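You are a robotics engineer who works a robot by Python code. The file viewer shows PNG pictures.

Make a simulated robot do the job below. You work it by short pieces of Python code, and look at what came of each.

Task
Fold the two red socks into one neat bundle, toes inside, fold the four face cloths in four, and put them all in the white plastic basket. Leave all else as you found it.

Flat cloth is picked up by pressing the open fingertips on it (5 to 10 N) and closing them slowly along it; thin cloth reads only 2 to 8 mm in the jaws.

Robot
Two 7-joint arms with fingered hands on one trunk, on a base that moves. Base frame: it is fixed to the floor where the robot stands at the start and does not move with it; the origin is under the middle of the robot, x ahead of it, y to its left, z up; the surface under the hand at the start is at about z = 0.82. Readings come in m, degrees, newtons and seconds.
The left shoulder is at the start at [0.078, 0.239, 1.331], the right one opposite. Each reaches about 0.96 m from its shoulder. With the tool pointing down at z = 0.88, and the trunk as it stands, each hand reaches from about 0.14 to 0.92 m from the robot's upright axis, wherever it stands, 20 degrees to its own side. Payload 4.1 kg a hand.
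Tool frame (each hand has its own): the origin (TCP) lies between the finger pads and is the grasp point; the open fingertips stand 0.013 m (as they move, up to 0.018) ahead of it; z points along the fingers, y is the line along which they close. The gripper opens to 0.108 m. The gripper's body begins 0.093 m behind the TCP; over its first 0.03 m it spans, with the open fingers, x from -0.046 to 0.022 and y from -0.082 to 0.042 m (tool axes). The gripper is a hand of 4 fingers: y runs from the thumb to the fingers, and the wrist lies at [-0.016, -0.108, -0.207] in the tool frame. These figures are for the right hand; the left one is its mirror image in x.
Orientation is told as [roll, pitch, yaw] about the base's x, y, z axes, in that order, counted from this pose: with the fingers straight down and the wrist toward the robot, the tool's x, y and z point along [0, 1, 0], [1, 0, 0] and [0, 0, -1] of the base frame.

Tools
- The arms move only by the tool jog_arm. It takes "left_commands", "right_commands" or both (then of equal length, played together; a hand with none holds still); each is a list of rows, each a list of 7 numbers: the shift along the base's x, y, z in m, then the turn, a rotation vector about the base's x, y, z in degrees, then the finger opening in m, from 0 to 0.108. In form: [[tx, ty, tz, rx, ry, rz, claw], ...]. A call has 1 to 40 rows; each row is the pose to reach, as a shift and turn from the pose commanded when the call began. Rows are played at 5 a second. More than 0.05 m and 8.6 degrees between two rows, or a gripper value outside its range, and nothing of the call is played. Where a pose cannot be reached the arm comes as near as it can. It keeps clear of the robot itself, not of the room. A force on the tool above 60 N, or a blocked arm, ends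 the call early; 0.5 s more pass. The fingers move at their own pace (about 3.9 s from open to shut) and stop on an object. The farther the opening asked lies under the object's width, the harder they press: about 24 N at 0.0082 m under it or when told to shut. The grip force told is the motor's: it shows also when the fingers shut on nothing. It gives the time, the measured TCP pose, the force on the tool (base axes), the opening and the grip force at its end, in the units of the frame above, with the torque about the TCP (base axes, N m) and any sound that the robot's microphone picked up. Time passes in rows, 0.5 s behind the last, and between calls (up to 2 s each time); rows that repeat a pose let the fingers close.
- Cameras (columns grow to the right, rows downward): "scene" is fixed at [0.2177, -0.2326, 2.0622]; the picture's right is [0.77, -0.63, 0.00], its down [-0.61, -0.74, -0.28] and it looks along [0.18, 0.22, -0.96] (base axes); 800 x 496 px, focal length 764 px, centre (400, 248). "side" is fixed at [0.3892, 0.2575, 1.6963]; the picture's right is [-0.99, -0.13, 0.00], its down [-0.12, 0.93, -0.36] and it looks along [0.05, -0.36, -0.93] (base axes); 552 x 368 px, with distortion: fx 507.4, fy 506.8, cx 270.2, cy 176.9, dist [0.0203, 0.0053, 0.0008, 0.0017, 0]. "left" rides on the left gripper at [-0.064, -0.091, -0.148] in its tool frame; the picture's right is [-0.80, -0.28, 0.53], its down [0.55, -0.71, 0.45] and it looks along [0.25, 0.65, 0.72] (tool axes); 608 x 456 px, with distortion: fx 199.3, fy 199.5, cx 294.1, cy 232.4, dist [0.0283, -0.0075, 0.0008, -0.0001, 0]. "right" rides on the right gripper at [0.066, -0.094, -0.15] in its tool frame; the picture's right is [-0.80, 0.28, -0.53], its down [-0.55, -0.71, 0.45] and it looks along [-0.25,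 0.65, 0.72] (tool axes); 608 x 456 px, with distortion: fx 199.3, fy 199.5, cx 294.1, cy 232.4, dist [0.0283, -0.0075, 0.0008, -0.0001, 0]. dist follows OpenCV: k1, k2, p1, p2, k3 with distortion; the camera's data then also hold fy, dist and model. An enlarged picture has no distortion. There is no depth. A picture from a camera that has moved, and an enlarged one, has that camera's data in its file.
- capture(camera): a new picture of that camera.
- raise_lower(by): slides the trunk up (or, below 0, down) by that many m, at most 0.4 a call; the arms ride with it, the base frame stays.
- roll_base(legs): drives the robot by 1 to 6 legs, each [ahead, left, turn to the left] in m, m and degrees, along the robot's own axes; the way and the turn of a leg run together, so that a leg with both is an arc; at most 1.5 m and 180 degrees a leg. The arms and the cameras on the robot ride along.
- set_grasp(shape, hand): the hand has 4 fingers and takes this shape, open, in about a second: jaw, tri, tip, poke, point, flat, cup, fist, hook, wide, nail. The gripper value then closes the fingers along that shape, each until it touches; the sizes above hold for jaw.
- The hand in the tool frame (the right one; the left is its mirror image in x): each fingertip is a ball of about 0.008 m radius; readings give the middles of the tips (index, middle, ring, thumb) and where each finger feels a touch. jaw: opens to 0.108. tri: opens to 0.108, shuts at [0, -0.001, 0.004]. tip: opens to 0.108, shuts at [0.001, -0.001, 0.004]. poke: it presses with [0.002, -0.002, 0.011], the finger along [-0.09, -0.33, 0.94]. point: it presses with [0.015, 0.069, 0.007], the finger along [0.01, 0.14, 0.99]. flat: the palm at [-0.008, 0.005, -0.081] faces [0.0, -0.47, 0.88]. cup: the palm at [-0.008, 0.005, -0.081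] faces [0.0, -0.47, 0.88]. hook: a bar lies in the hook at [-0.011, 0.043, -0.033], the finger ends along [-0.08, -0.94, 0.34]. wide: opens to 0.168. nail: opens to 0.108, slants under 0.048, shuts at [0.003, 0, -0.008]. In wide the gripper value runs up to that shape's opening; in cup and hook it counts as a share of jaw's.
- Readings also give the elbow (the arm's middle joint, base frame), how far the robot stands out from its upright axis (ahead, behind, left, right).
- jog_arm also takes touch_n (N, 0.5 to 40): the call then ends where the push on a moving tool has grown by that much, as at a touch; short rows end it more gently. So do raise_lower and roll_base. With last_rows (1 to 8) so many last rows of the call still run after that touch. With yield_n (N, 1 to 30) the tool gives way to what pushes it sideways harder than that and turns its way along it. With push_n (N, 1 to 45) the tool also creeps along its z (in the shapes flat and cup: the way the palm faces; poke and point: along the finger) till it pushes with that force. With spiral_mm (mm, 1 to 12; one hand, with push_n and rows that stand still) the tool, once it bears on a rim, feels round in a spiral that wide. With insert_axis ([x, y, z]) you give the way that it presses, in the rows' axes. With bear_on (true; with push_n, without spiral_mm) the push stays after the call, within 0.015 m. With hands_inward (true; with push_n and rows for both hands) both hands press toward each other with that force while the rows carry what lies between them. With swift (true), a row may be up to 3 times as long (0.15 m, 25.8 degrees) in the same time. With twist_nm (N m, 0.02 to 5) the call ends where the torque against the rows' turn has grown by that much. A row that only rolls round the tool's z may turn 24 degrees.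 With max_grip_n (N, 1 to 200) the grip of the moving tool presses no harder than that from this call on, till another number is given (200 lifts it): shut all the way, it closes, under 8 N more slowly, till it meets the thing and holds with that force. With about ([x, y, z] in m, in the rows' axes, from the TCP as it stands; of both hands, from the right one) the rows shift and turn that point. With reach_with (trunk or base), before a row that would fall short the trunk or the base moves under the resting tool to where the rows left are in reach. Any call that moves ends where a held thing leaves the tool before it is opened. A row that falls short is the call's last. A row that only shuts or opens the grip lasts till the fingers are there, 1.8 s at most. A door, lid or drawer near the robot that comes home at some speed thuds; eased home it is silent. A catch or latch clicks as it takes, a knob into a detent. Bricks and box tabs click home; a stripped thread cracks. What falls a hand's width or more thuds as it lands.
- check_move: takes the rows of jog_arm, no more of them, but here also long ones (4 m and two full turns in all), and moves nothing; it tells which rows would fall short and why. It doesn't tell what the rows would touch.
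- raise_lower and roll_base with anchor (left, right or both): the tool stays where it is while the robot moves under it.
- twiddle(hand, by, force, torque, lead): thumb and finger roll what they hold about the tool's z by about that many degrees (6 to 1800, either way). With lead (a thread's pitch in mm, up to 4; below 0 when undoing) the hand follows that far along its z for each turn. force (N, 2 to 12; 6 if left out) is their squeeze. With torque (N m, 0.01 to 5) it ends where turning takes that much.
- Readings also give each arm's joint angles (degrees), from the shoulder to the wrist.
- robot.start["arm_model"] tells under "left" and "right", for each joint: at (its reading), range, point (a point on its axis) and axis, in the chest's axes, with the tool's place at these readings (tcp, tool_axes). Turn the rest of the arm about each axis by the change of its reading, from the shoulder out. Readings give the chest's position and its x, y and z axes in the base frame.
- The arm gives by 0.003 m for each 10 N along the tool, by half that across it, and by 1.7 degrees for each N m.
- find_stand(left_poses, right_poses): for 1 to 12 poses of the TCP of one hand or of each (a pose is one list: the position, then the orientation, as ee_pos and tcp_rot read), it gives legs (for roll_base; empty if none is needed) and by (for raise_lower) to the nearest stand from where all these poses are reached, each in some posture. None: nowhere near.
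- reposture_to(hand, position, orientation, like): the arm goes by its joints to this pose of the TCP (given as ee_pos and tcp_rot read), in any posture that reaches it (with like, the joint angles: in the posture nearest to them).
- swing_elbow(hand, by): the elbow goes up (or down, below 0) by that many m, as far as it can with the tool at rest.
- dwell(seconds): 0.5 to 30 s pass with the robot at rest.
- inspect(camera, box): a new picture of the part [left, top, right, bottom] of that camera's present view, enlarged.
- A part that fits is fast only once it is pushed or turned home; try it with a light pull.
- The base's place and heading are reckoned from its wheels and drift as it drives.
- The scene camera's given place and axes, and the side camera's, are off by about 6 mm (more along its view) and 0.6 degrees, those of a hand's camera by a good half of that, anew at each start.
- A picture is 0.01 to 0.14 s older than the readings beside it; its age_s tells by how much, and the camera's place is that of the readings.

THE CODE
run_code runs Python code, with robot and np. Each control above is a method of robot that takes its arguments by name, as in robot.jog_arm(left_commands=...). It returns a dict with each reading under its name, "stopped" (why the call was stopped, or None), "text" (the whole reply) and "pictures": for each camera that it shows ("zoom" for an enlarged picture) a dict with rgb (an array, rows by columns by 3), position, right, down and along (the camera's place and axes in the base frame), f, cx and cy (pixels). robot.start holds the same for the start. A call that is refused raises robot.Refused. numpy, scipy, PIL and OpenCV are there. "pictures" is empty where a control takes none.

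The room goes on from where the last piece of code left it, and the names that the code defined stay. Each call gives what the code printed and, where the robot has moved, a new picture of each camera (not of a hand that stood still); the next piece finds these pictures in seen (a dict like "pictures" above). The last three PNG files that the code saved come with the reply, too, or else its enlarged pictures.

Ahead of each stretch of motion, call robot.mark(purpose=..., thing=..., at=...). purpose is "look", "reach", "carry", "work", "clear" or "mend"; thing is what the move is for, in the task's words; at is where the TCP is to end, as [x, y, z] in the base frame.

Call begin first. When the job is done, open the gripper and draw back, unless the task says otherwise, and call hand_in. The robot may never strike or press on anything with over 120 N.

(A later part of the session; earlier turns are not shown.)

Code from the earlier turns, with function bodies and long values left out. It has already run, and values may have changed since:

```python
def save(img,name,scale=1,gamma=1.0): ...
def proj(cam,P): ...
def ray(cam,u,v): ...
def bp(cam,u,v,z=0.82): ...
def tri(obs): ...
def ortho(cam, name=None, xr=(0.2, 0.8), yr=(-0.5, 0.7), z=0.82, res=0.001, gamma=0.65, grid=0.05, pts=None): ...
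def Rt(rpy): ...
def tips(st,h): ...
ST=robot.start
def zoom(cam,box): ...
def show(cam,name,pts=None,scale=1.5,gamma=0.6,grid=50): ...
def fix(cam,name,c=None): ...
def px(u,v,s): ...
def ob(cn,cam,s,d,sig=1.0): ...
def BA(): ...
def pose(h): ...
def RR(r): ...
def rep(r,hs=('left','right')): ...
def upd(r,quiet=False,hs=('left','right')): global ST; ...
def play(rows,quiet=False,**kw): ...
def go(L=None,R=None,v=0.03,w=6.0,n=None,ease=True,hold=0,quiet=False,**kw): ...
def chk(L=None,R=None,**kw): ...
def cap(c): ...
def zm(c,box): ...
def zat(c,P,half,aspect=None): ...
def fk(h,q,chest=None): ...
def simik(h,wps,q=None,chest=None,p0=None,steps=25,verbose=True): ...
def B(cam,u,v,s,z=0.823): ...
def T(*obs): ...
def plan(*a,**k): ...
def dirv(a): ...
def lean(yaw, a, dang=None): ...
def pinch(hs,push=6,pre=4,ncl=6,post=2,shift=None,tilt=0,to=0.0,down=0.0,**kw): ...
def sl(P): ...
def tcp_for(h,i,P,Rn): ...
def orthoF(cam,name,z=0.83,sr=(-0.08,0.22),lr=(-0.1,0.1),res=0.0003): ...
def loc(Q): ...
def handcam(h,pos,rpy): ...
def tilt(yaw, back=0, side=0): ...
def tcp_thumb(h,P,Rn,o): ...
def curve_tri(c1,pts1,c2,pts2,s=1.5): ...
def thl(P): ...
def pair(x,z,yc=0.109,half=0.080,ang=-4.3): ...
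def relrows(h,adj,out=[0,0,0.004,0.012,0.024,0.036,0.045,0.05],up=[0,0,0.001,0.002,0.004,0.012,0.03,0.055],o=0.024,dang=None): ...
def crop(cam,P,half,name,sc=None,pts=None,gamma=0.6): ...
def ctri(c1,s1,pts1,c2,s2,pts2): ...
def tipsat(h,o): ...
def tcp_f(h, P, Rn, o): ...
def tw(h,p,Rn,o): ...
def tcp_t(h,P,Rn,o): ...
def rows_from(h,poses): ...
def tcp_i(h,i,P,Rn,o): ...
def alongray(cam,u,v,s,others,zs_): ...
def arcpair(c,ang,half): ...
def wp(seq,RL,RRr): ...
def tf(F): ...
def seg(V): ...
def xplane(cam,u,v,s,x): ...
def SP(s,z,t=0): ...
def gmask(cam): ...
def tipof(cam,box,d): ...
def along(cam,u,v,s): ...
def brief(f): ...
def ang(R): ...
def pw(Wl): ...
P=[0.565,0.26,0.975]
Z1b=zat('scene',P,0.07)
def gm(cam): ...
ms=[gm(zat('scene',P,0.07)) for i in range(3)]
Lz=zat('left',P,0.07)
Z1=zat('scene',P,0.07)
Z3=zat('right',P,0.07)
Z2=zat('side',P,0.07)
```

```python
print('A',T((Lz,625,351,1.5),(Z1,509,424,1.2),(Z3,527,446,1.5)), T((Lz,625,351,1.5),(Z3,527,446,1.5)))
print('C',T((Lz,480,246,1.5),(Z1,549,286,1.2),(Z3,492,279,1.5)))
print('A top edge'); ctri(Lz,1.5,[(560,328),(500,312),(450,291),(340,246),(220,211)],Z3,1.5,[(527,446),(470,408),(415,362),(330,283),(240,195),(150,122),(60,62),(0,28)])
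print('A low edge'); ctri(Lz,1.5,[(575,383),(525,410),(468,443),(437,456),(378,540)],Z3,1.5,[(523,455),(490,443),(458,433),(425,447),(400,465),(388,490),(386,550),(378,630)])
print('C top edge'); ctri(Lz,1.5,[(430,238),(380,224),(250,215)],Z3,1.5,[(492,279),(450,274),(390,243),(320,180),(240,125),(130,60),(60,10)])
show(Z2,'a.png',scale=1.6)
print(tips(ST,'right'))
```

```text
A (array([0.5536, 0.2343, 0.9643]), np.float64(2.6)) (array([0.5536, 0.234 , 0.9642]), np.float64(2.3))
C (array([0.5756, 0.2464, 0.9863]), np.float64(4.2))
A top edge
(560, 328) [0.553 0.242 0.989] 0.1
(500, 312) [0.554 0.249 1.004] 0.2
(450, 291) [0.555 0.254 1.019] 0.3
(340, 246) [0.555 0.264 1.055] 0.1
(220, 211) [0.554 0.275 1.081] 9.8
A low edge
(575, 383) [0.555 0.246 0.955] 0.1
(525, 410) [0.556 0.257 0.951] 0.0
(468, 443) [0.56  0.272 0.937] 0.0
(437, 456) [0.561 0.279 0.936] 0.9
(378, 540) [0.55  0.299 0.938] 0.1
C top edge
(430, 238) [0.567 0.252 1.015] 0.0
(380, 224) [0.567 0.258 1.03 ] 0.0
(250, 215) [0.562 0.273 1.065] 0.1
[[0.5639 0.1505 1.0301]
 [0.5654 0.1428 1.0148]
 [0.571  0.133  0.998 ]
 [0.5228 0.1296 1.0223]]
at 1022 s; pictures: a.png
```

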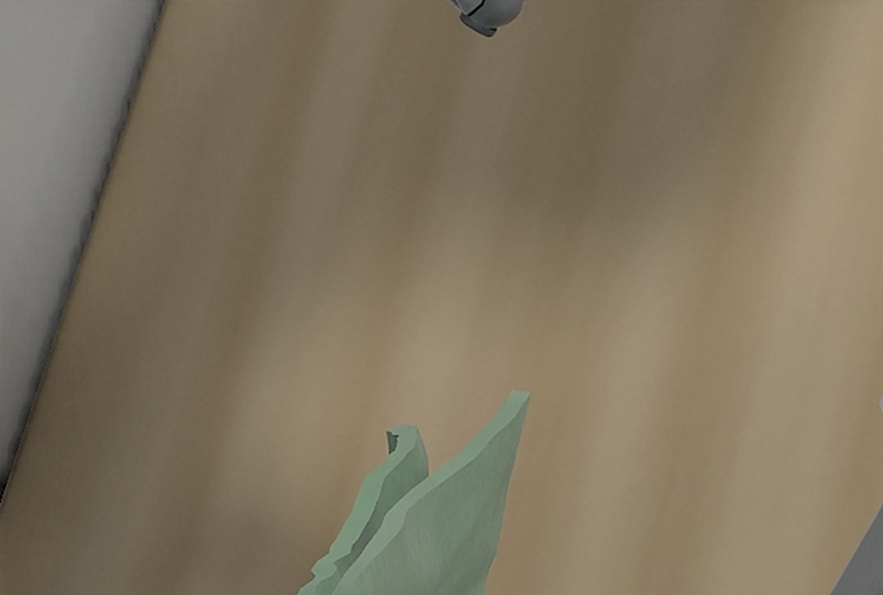

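```python
RC=tilt(0,0,-68); o=0.026
Pf=np.array([0.5685,0.2575,0.9665])
Pc=tcp_f('right',Pf,RC,o); print(Pc)
WR=[(Pc+[0,-0.062,0.014],tilt(6,0,-68),o),(Pc+[0,-0.03,0.001],RC,o),(Pc,RC,o)]
chk(R=WR); simik('right',[(w[0],w[1]) for w in WR])
robot.mark(purpose='mend', thing='green face cloth corner', at=[float(x) for x in Pc])
go(R=WR,v=0.014,w=4)
print(tips(ST,'right'))
P=[0.556,0.25,0.97]
Lz=zat('left',P,0.06); Z1=zat('scene',P,0.06); Z3=zat('right',P,0.05); Z2=zat('side',P,0.06)
show(Lz,'a.png',scale=1.5); show(Z1,'b.png',scale=1.2); show(Z3,'c.png',scale=1.5)
```

```text
[0.5475 0.2543 0.9683]
6 rows
every row is in reach
right fingertips at the last pose, as now bent (base frame): [[0.569, 0.261, 0.975], [0.569, 0.255, 0.959], [0.57, 0.244, 0.943], [0.524, 0.257, 0.967]]
right [0.548 0.192 0.982] err 0.000 q [ 21.   9. -55.  88.  13. -19.  86.] elbow [ 0.229 -0.263  1.057] wrist [ 0.461 -0.016  1.045]
right [0.548 0.224 0.969] err 0.000 q [ 15.  -2. -49.  82.   3. -20.  84.] elbow [ 0.186 -0.198  1.042] wrist [0.439 0.026 1.032]
right [0.548 0.254 0.968] err 0.000 q [ 15.  -6. -48.  77.   1. -19.  83.] elbow [ 0.186 -0.167  1.047] wrist [0.439 0.056 1.031]
t 1025.1 stopped: None
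  right [0.5469, 0.2549, 0.9691] [67.9, 0.1, 0.0] F [-3.0, 4.2, -0.7] w 0.0273 g 0.0 q [16.5, -4.3, -51.4, 77.3, -5.3, -18.1, 92.4]
  | right joints allow a turn about the tool's z of: [10.0, -90.0]
[[0.5675 0.2619 0.975 ]
 [0.568  0.2556 0.9593]
 [0.569  0.2441 0.9431]
 [0.5256 0.258  0.9669]]
at 1027 s; pictures: scene, right, side, a.png, b.png, c.png
```

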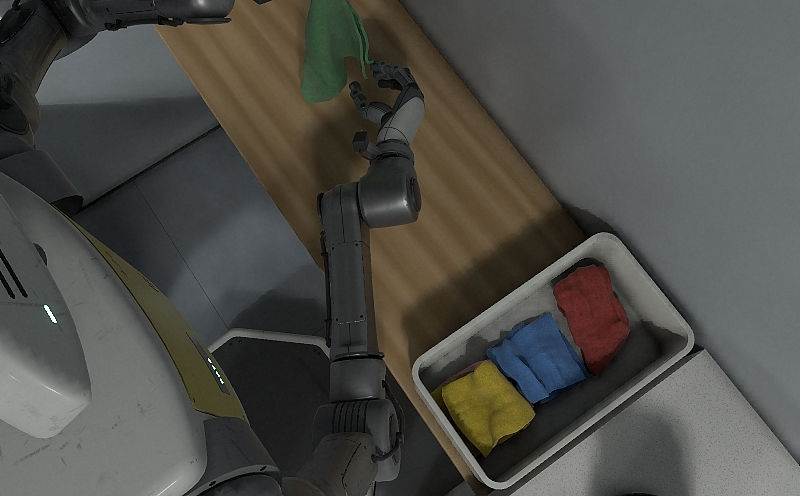

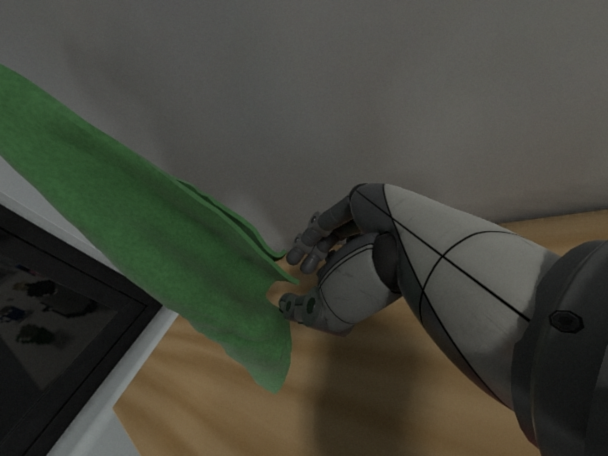

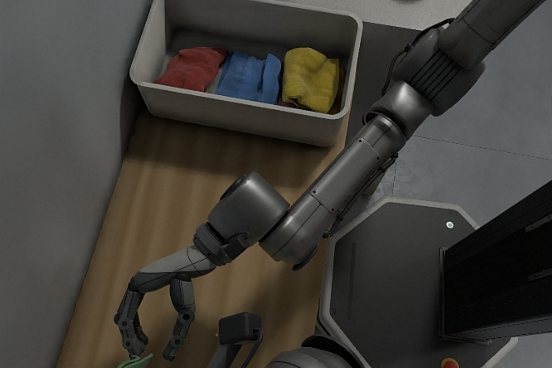

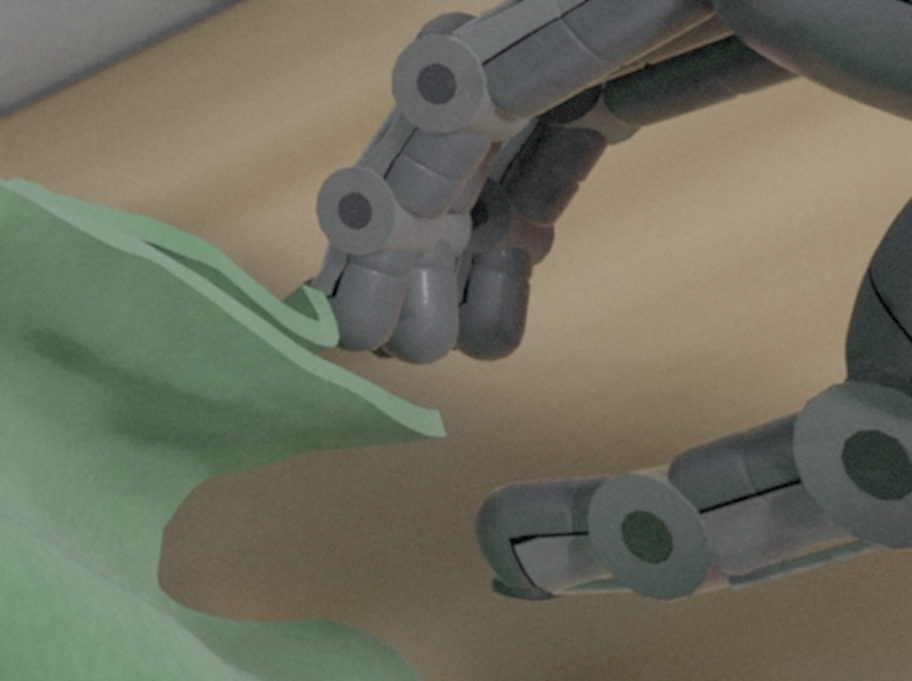

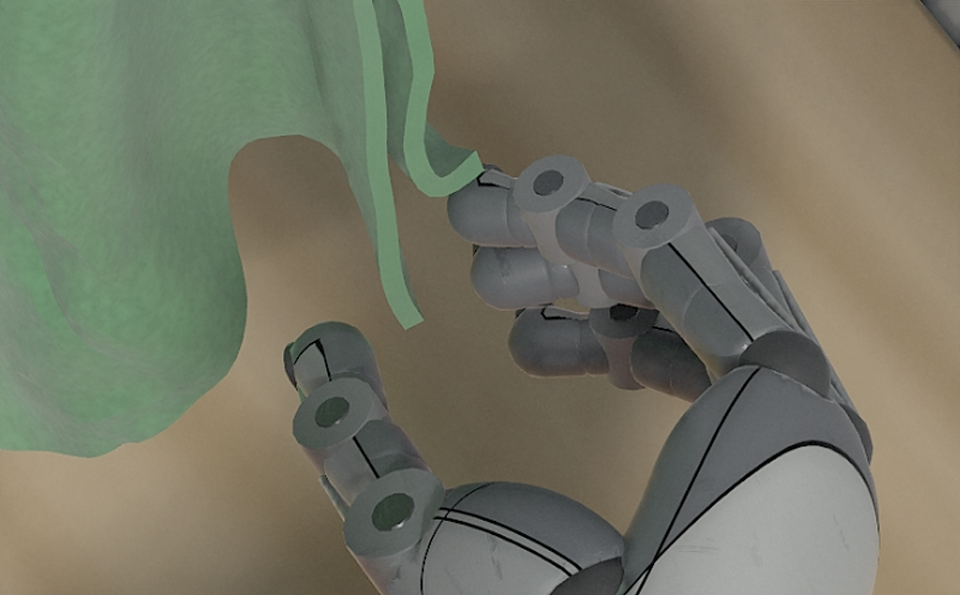

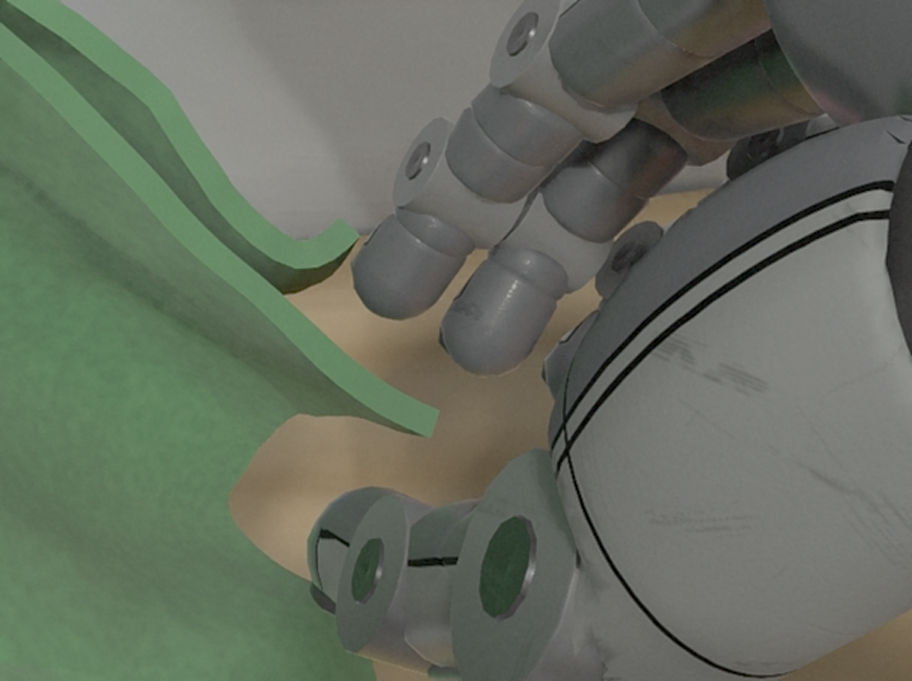

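```python
print('A',T((Lz,442,424,1.5),(Z1,414,325,1.2),(Z3,434,424,1.5)))
print('Ctip',T((Lz,315,290,1.5),(Z1,479,160,1.2),(Z3,348,228,1.5)))
print('Cbend',T((Lz,325,338,1.5),(Z1,432,187,1.2),(Z3,295,262,1.5)))
print('A top'); ctri(Lz,1.5,[(400,405),(330,370),(250,322)],Z3,1.5,[(434,424),(385,400),(340,368),(270,297),(200,240),(120,160)])
print('A low'); ctri(Lz,1.5,[(380,445),(300,455),(205,478)],Z3,1.5,[(430,436),(380,421),(340,414),(298,414),(255,452),(232,490)])
print('C low'); ctri(Z3,1.5,[(335,270),(300,290),(285,293)],Z1,1.2,[(483,168),(460,188),(435,196),(412,182),(400,165),(388,155)])
Lz=zat('left',P,0.06); Z1=zat('scene',P,0.06); Z3=zat('right',P,0.05)
show(Lz,'a.png',scale=1.5); show(Z1,'b.png',scale=1.2); show(Z3,'c.png',scale=1.5)
```

```text
A (array([0.5484, 0.2598, 0.9588]), np.float64(10.4))
Ctip (array([0.57  , 0.2667, 0.9841]), np.float64(4.9))
Cbend (array([0.5587, 0.2677, 0.9893]), np.float64(4.9))
A top
(400, 405) [0.548 0.264 0.98 ] 0.1
(330, 370) [0.552 0.27  0.997] 0.0
(250, 322) [0.555 0.275 1.019] 0.8
A low
(380, 445) [0.55  0.272 0.961] 0.0
(300, 455) [0.558 0.286 0.952] 0.0
(205, 478) [0.565 0.305 0.944] 0.1
C low
(335, 270) [0.562 0.267 0.983] 0.1
(300, 290) [0.557 0.27  0.985] 0.1
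(285, 293) [0.557 0.272 0.986] 0.0
at 1027 s; pictures: a.png, b.png, c.png
```

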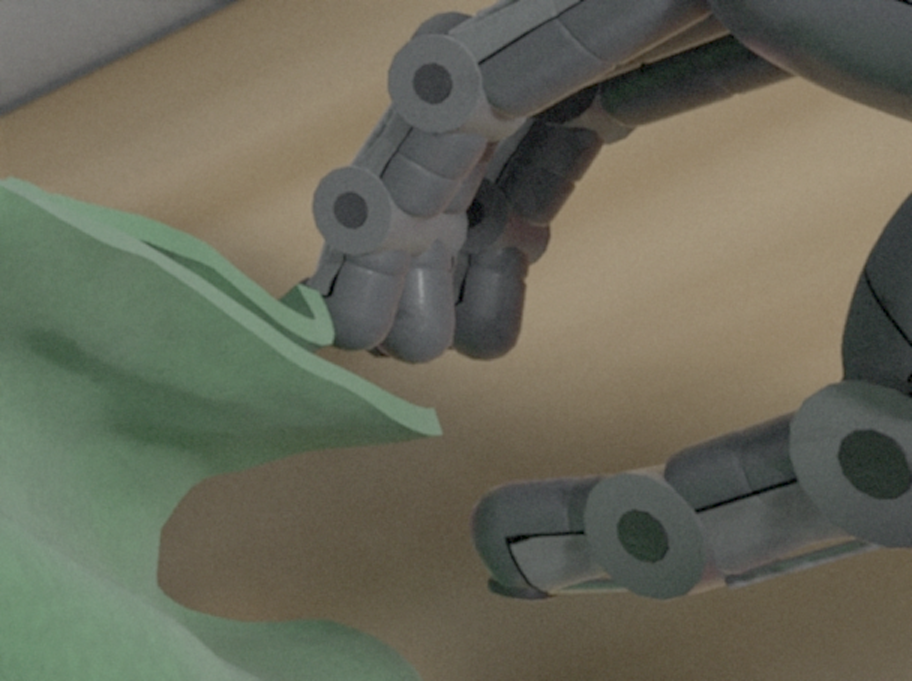

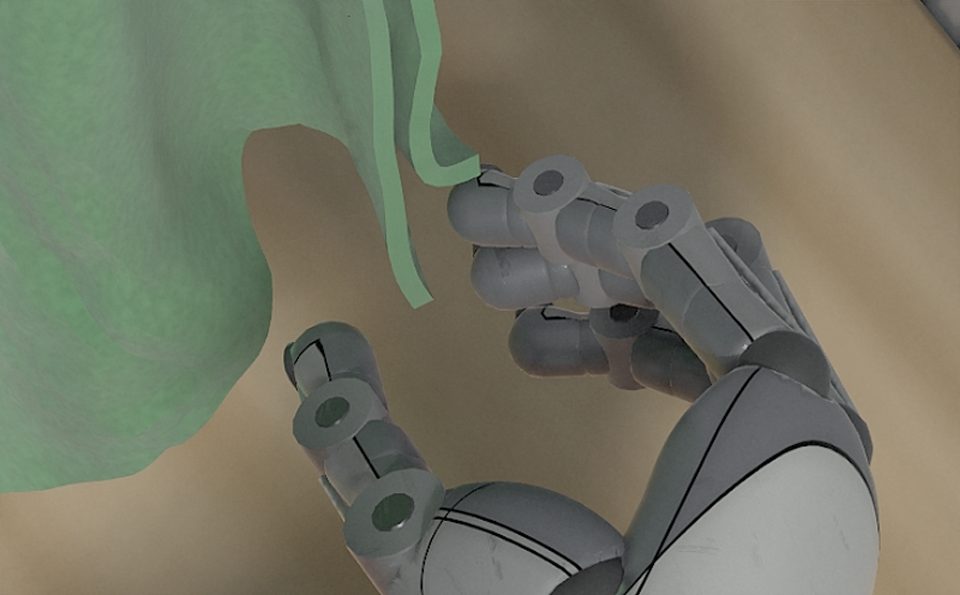

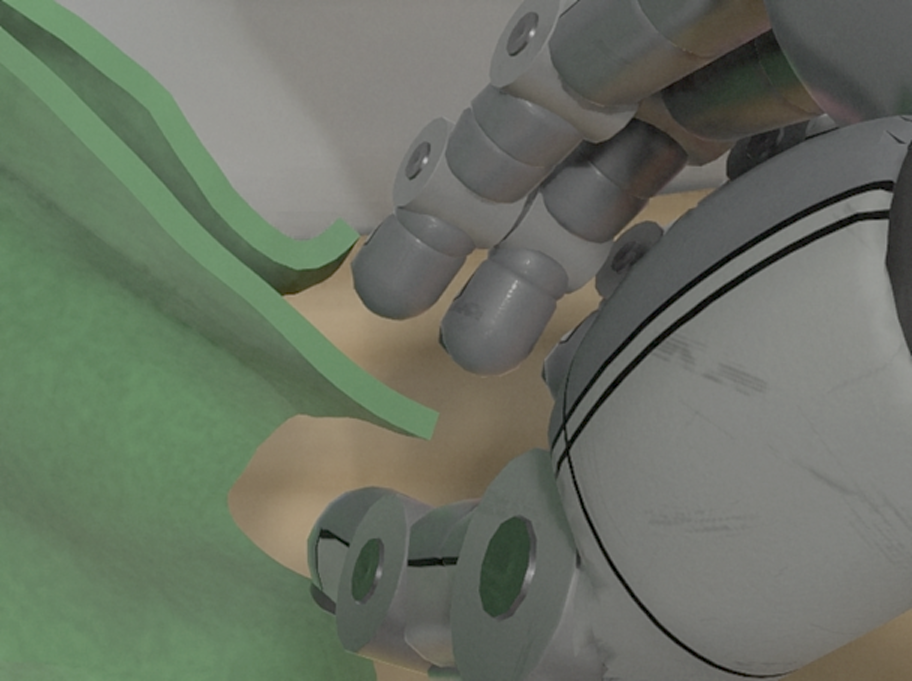

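```python
offs=[(0,-0.007,0),(0,-0.015,-0.001),(0,-0.022,-0.003),(0,-0.026,-0.008),(0,-0.024,-0.013),(0,-0.016,-0.014),(-0.0005,-0.008,-0.014),(-0.001,-0.001,-0.013),(-0.001,0.002,-0.009),(-0.001,0.002,-0.005)]
play({'right':rows_from('right',[(Pc+np.array(d),RC,o) for d in offs])})
print(tips(ST,'right'))
Lz=zat('left',P,0.06); Z1=zat('scene',P,0.06); Z3=zat('right',P,0.05)
show(Lz,'a.png',scale=1.5); show(Z1,'b.png',scale=1.2); show(Z3,'c.png',scale=1.5)
```

```text
t 1029.6 stopped: None
  right [0.5469, 0.2557, 0.9623] [68.1, -0.2, -0.1] F [-4.5, 3.2, -1.2] w 0.0273 g 0.1 q [18.6, -2.5, -54.6, 73.8, -15.3, -14.6, 106.3]
  | right joints allow a turn about the tool's z of: [40.0, -20.0]
[[0.5675 0.2627 0.9683]
 [0.568  0.2564 0.9526]
 [0.5691 0.245  0.9364]
 [0.5256 0.2588 0.96  ]]
at 1030 s; pictures: scene, right, side, a.png, b.png, c.png
```

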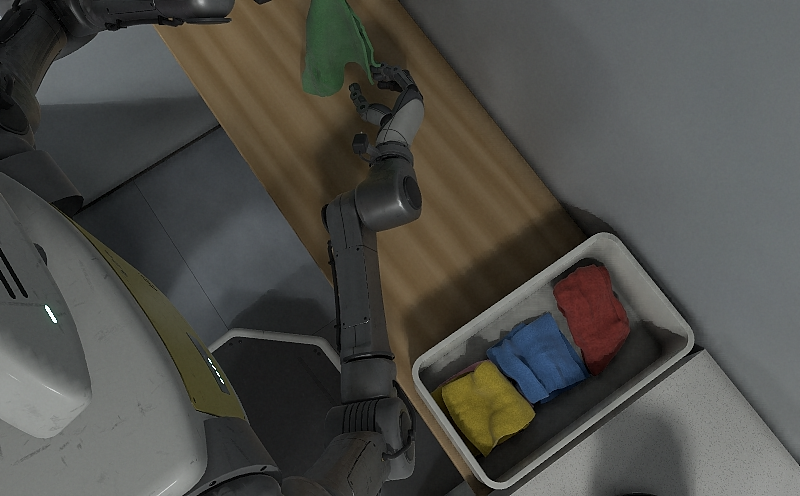

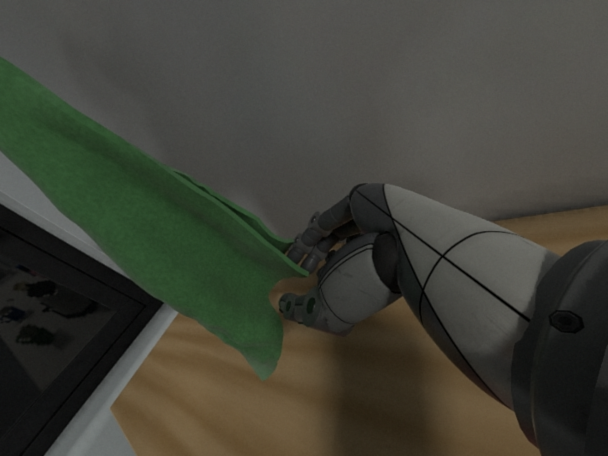

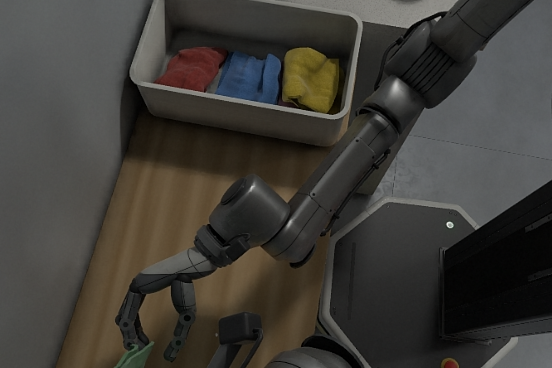

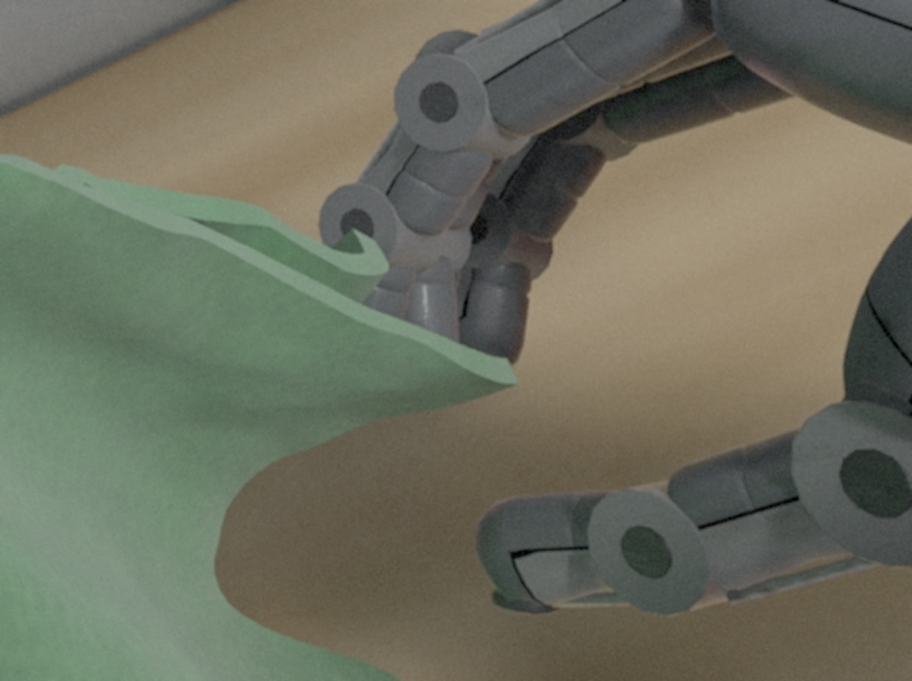

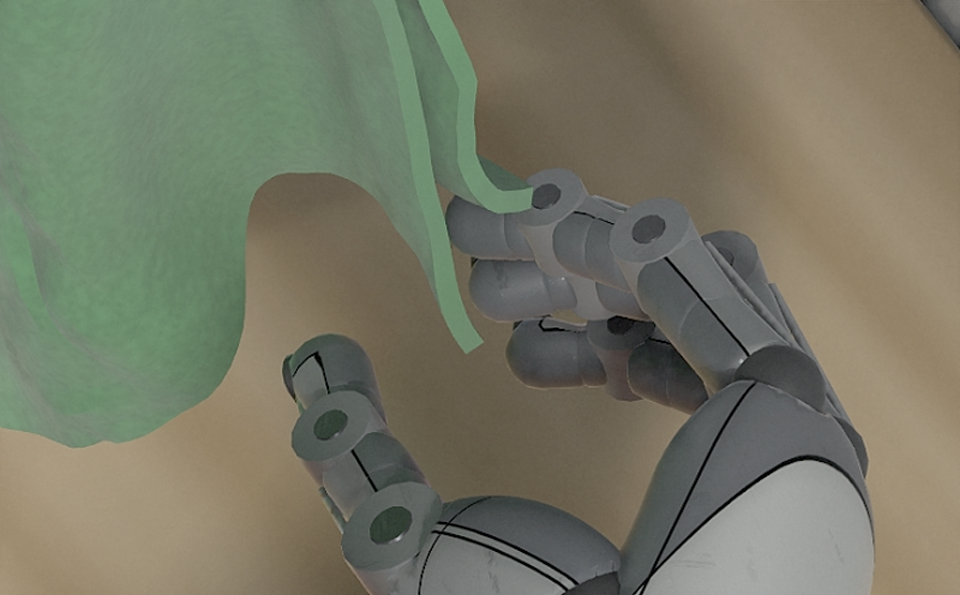

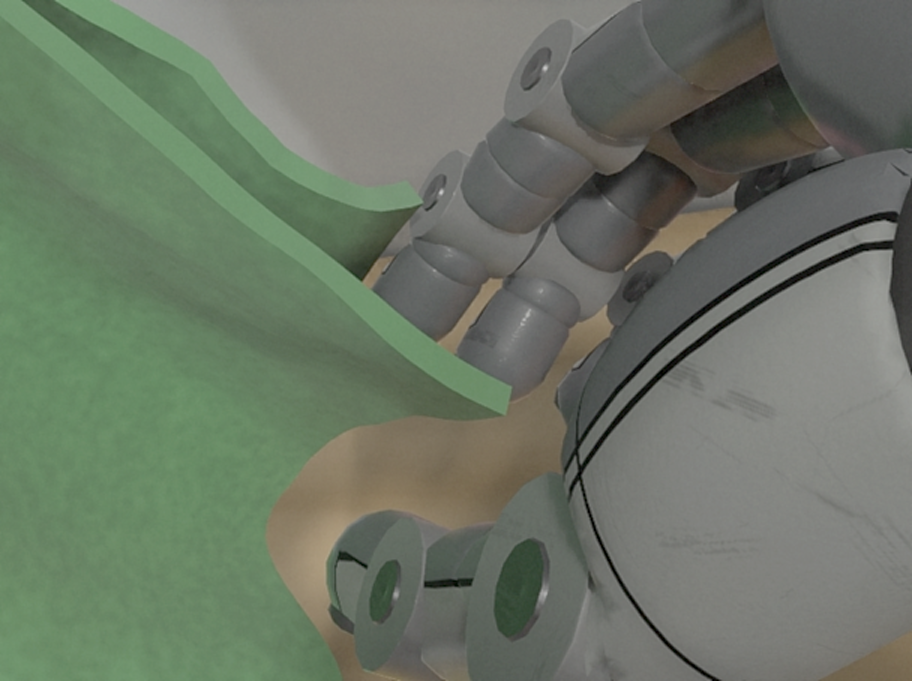

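```python
Lz2=zat('left',P,0.06); Z1b=zat('scene',P,0.06); Z3b=zat('right',P,0.05)
print('A',T((Lz,513,373,1.5),(Z1,475,348,1.2),(Z3,510,400,1.5)))
print('Ctip',T((Lz,362,235,1.5),(Z1,532,197,1.2),(Z3,414,193,1.5)))
print('A top'); ctri(Lz,1.5,[(450,350),(380,320),(300,283)],Z3,1.5,[(510,400),(460,375),(420,345),(360,290),(280,228),(200,168)])
print('A low'); ctri(Lz,1.5,[(440,408),(360,428),(280,460)],Z3,1.5,[(507,414),(460,418),(400,419),(345,430),(300,468),(270,510)])
show(Lz2,'a.png',scale=1.5); show(Z1b,'b.png',scale=1.2); show(Z3b,'c.png',scale=1.5)
```

```text
A (array([0.5513, 0.2452, 0.961 ]), np.float64(2.2))
Ctip (array([0.5732, 0.2536, 0.9856]), np.float64(1.7))
A top
(450, 350) [0.551 0.251 0.983] 0.1
(380, 320) [0.552 0.257 1.003] 0.0
(300, 283) [0.558 0.265 1.013] 6.3
A low
(440, 408) [0.553 0.259 0.956] 0.0
(360, 428) [0.558 0.274 0.951] 0.0
(280, 460) [0.561 0.29  0.946] 0.0
at 1030 s; pictures: a.png, b.png, c.png
```

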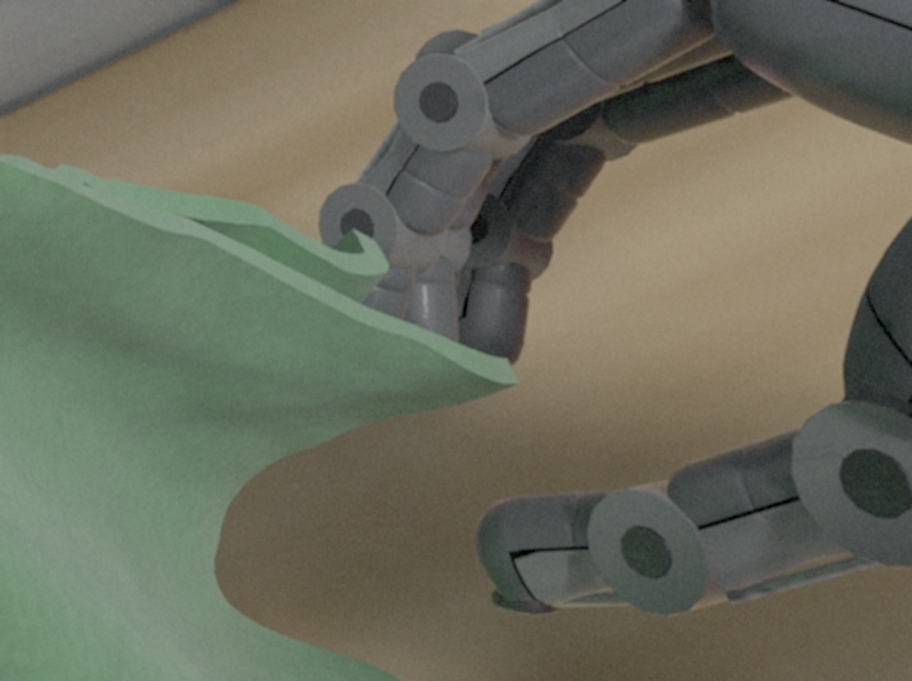

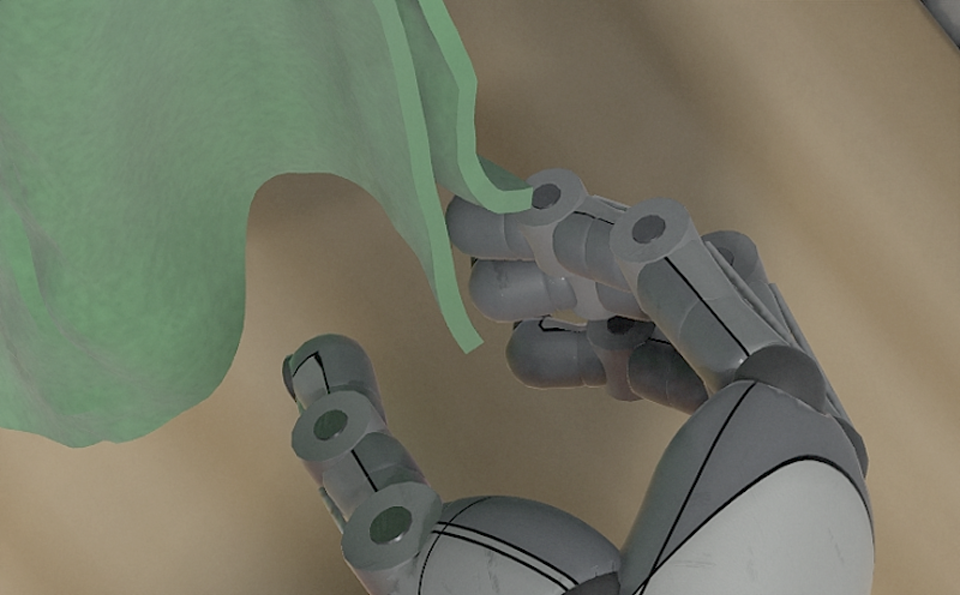

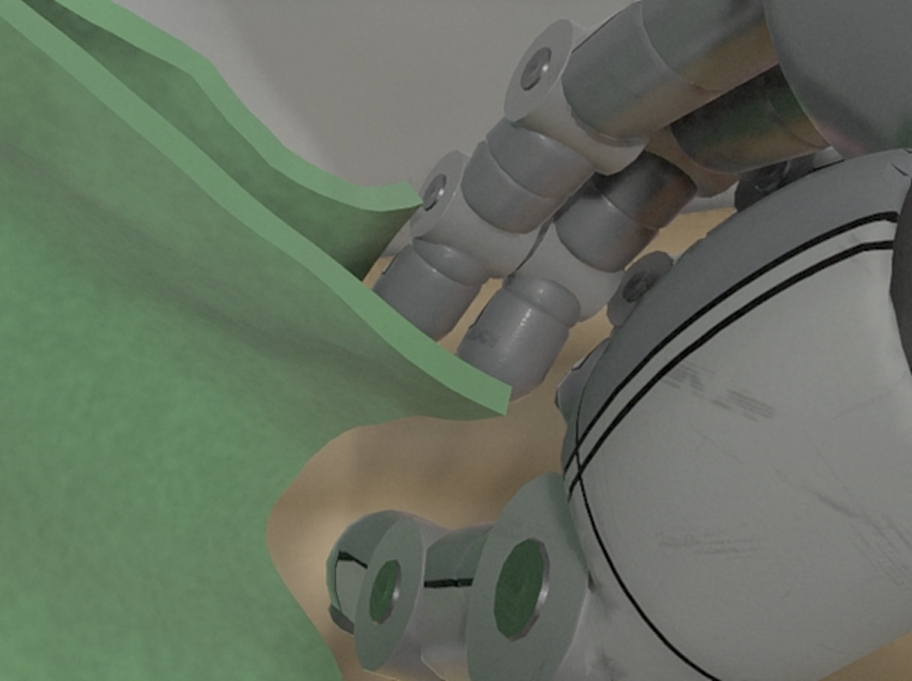

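```python
Pf=np.array([0.5695,0.2635,0.9685])
poses=[(tcp_f('right',np.array([0.5695,0.2615,0.964]),RC,0.021),RC,0.021),(tcp_f('right',Pf,RC,0.016),RC,0.016),(tcp_f('right',Pf,RC,0.016),RC,0.016)]
play({'right':rows_from('right',poses)})
print(tips(ST,'right'))
Lz=zat('left',P,0.06); Z1=zat('scene',P,0.06); Z3=zat('right',P,0.05)
show(Lz,'a.png',scale=1.5); show(Z1,'b.png',scale=1.2); show(Z3,'c.png',scale=1.5)
```

```text
t 1030.9 stopped: None
  right [0.5537, 0.2605, 0.9709] [68.1, -0.2, -0.1] F [-3.4, 2.2, 0.1] w 0.0189 g 15.6 q [21.2, -1.7, -56.3, 72.9, -18.8, -14.9, 113.2]
  | right joints allow a turn about the tool's z of: [70.0, -20.0]
[[0.5663 0.2664 0.9771]
 [0.5698 0.259  0.9613]
 [0.5674 0.2514 0.9456]
 [0.5402 0.2622 0.9705]]
at 1032 s; pictures: scene, right, side, a.png, b.png, c.png
```

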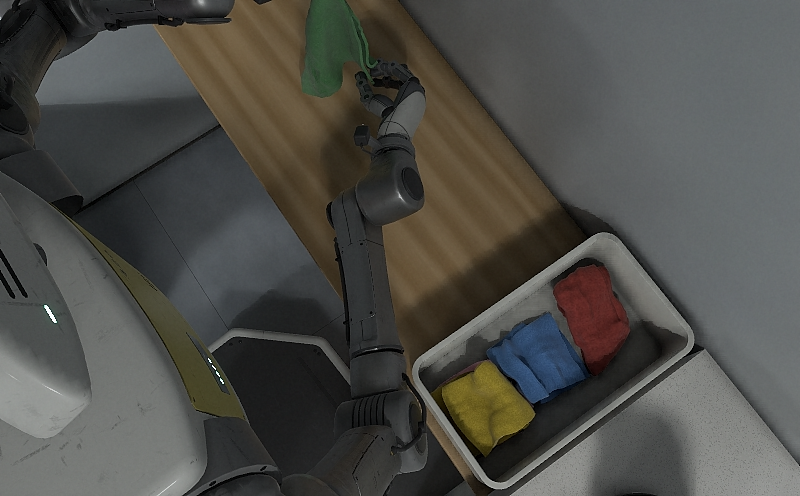

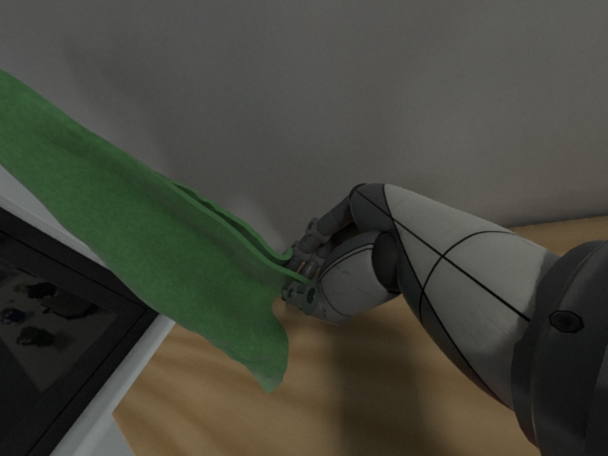

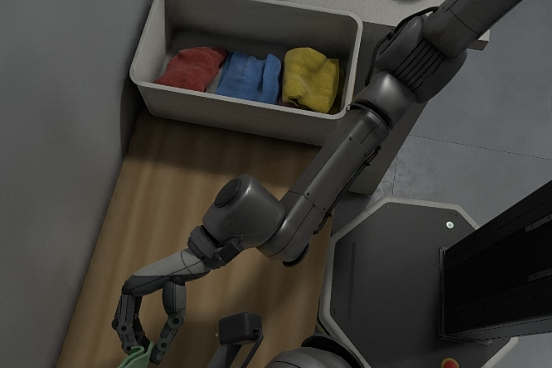

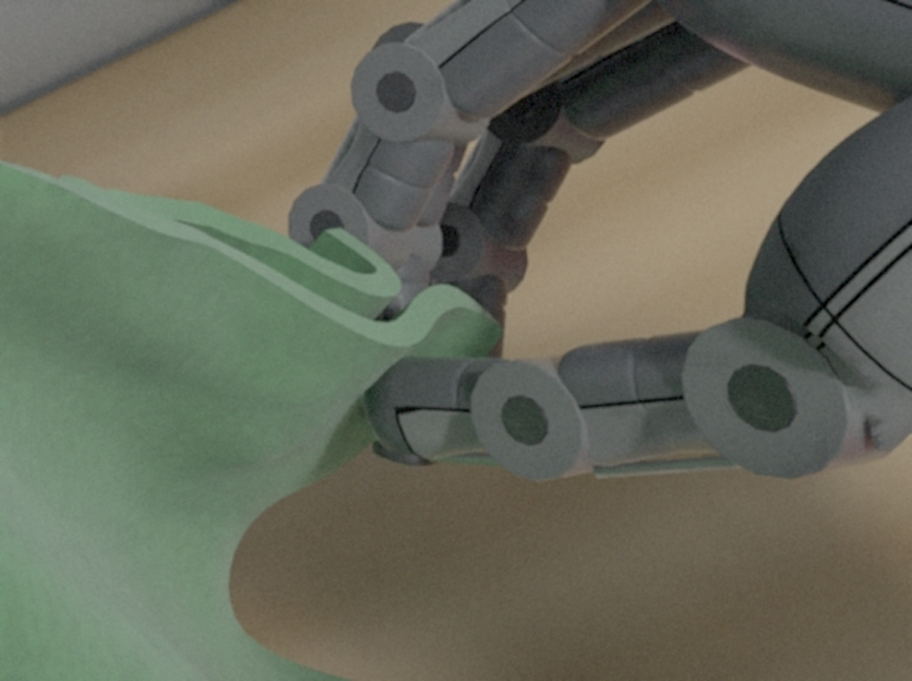

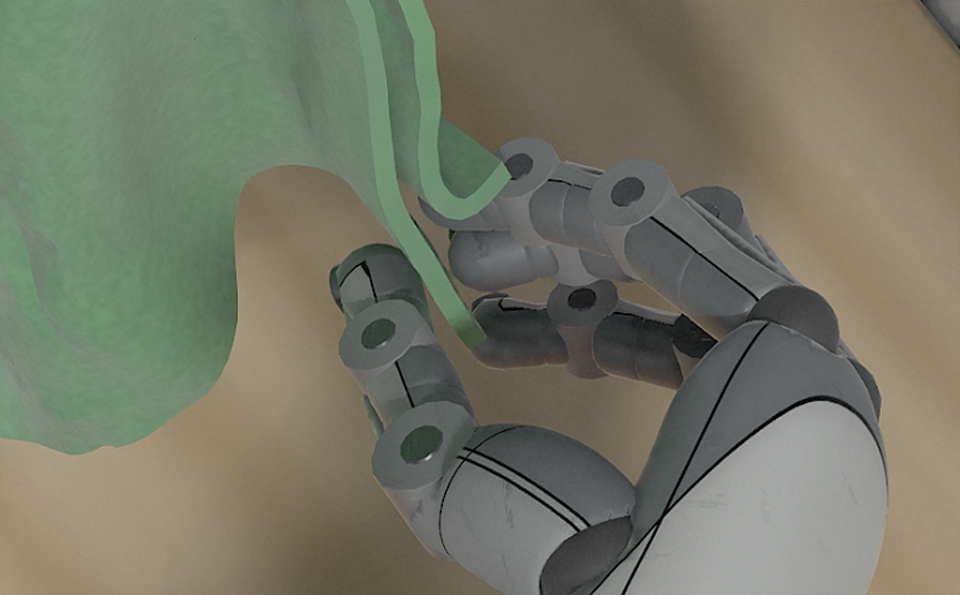

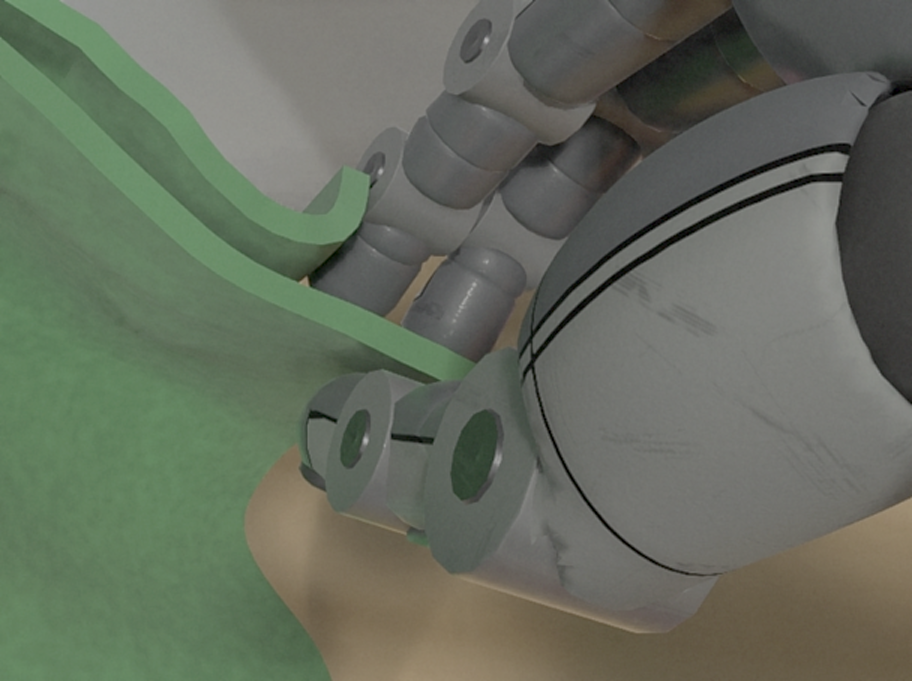

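```python
p,Rn=pose('right')
pc=p+np.array([0.003,0.001,0.0])
robot.mark(purpose='mend', thing='green face cloth', at=[0.562,0.215,0.985])
play({'right':rows_from('right',[(pc,RC,0.0),(pc,RC,0.0),(pc,RC,0.0),(pc+[0,-0.008,0.001],RC,0.0),(pc+[0.001,-0.024,0.006],RC,0.0),(pc+[0.003,-0.045,0.014],RC,0.0)])})
print(ST['right_fingertips'])
P=[0.56,0.22,0.985]
Lz=zat('left',P,0.08); Z1=zat('scene',P,0.08); Z3=zat('right',P,0.05)
show(Lz,'a.png',scale=1.5); show(Z1,'b.png',scale=1.2); show(Z3,'c.png',scale=1.5)
```

```text
t 1033.9 stopped: None
  right [0.559, 0.2161, 0.9851] [67.7, 0.2, -0.1] F [-2.5, 2.9, -1.7] w 0.0032 g 23.8 q [23.1, 6.8, -59.4, 81.3, -15.6, -18.2, 117.0]
  | right joints allow a turn about the tool's z of: [140.0, -100.0]
[[0.0039, 0.0088, 0.0042], [-0.011, 0.0049, 0.0025], [-0.0265, 0.002, 0.0012], [0.002, -0.004, 0.001]]
at 1036 s; pictures: scene, right, side, a.png, b.png, c.png
```

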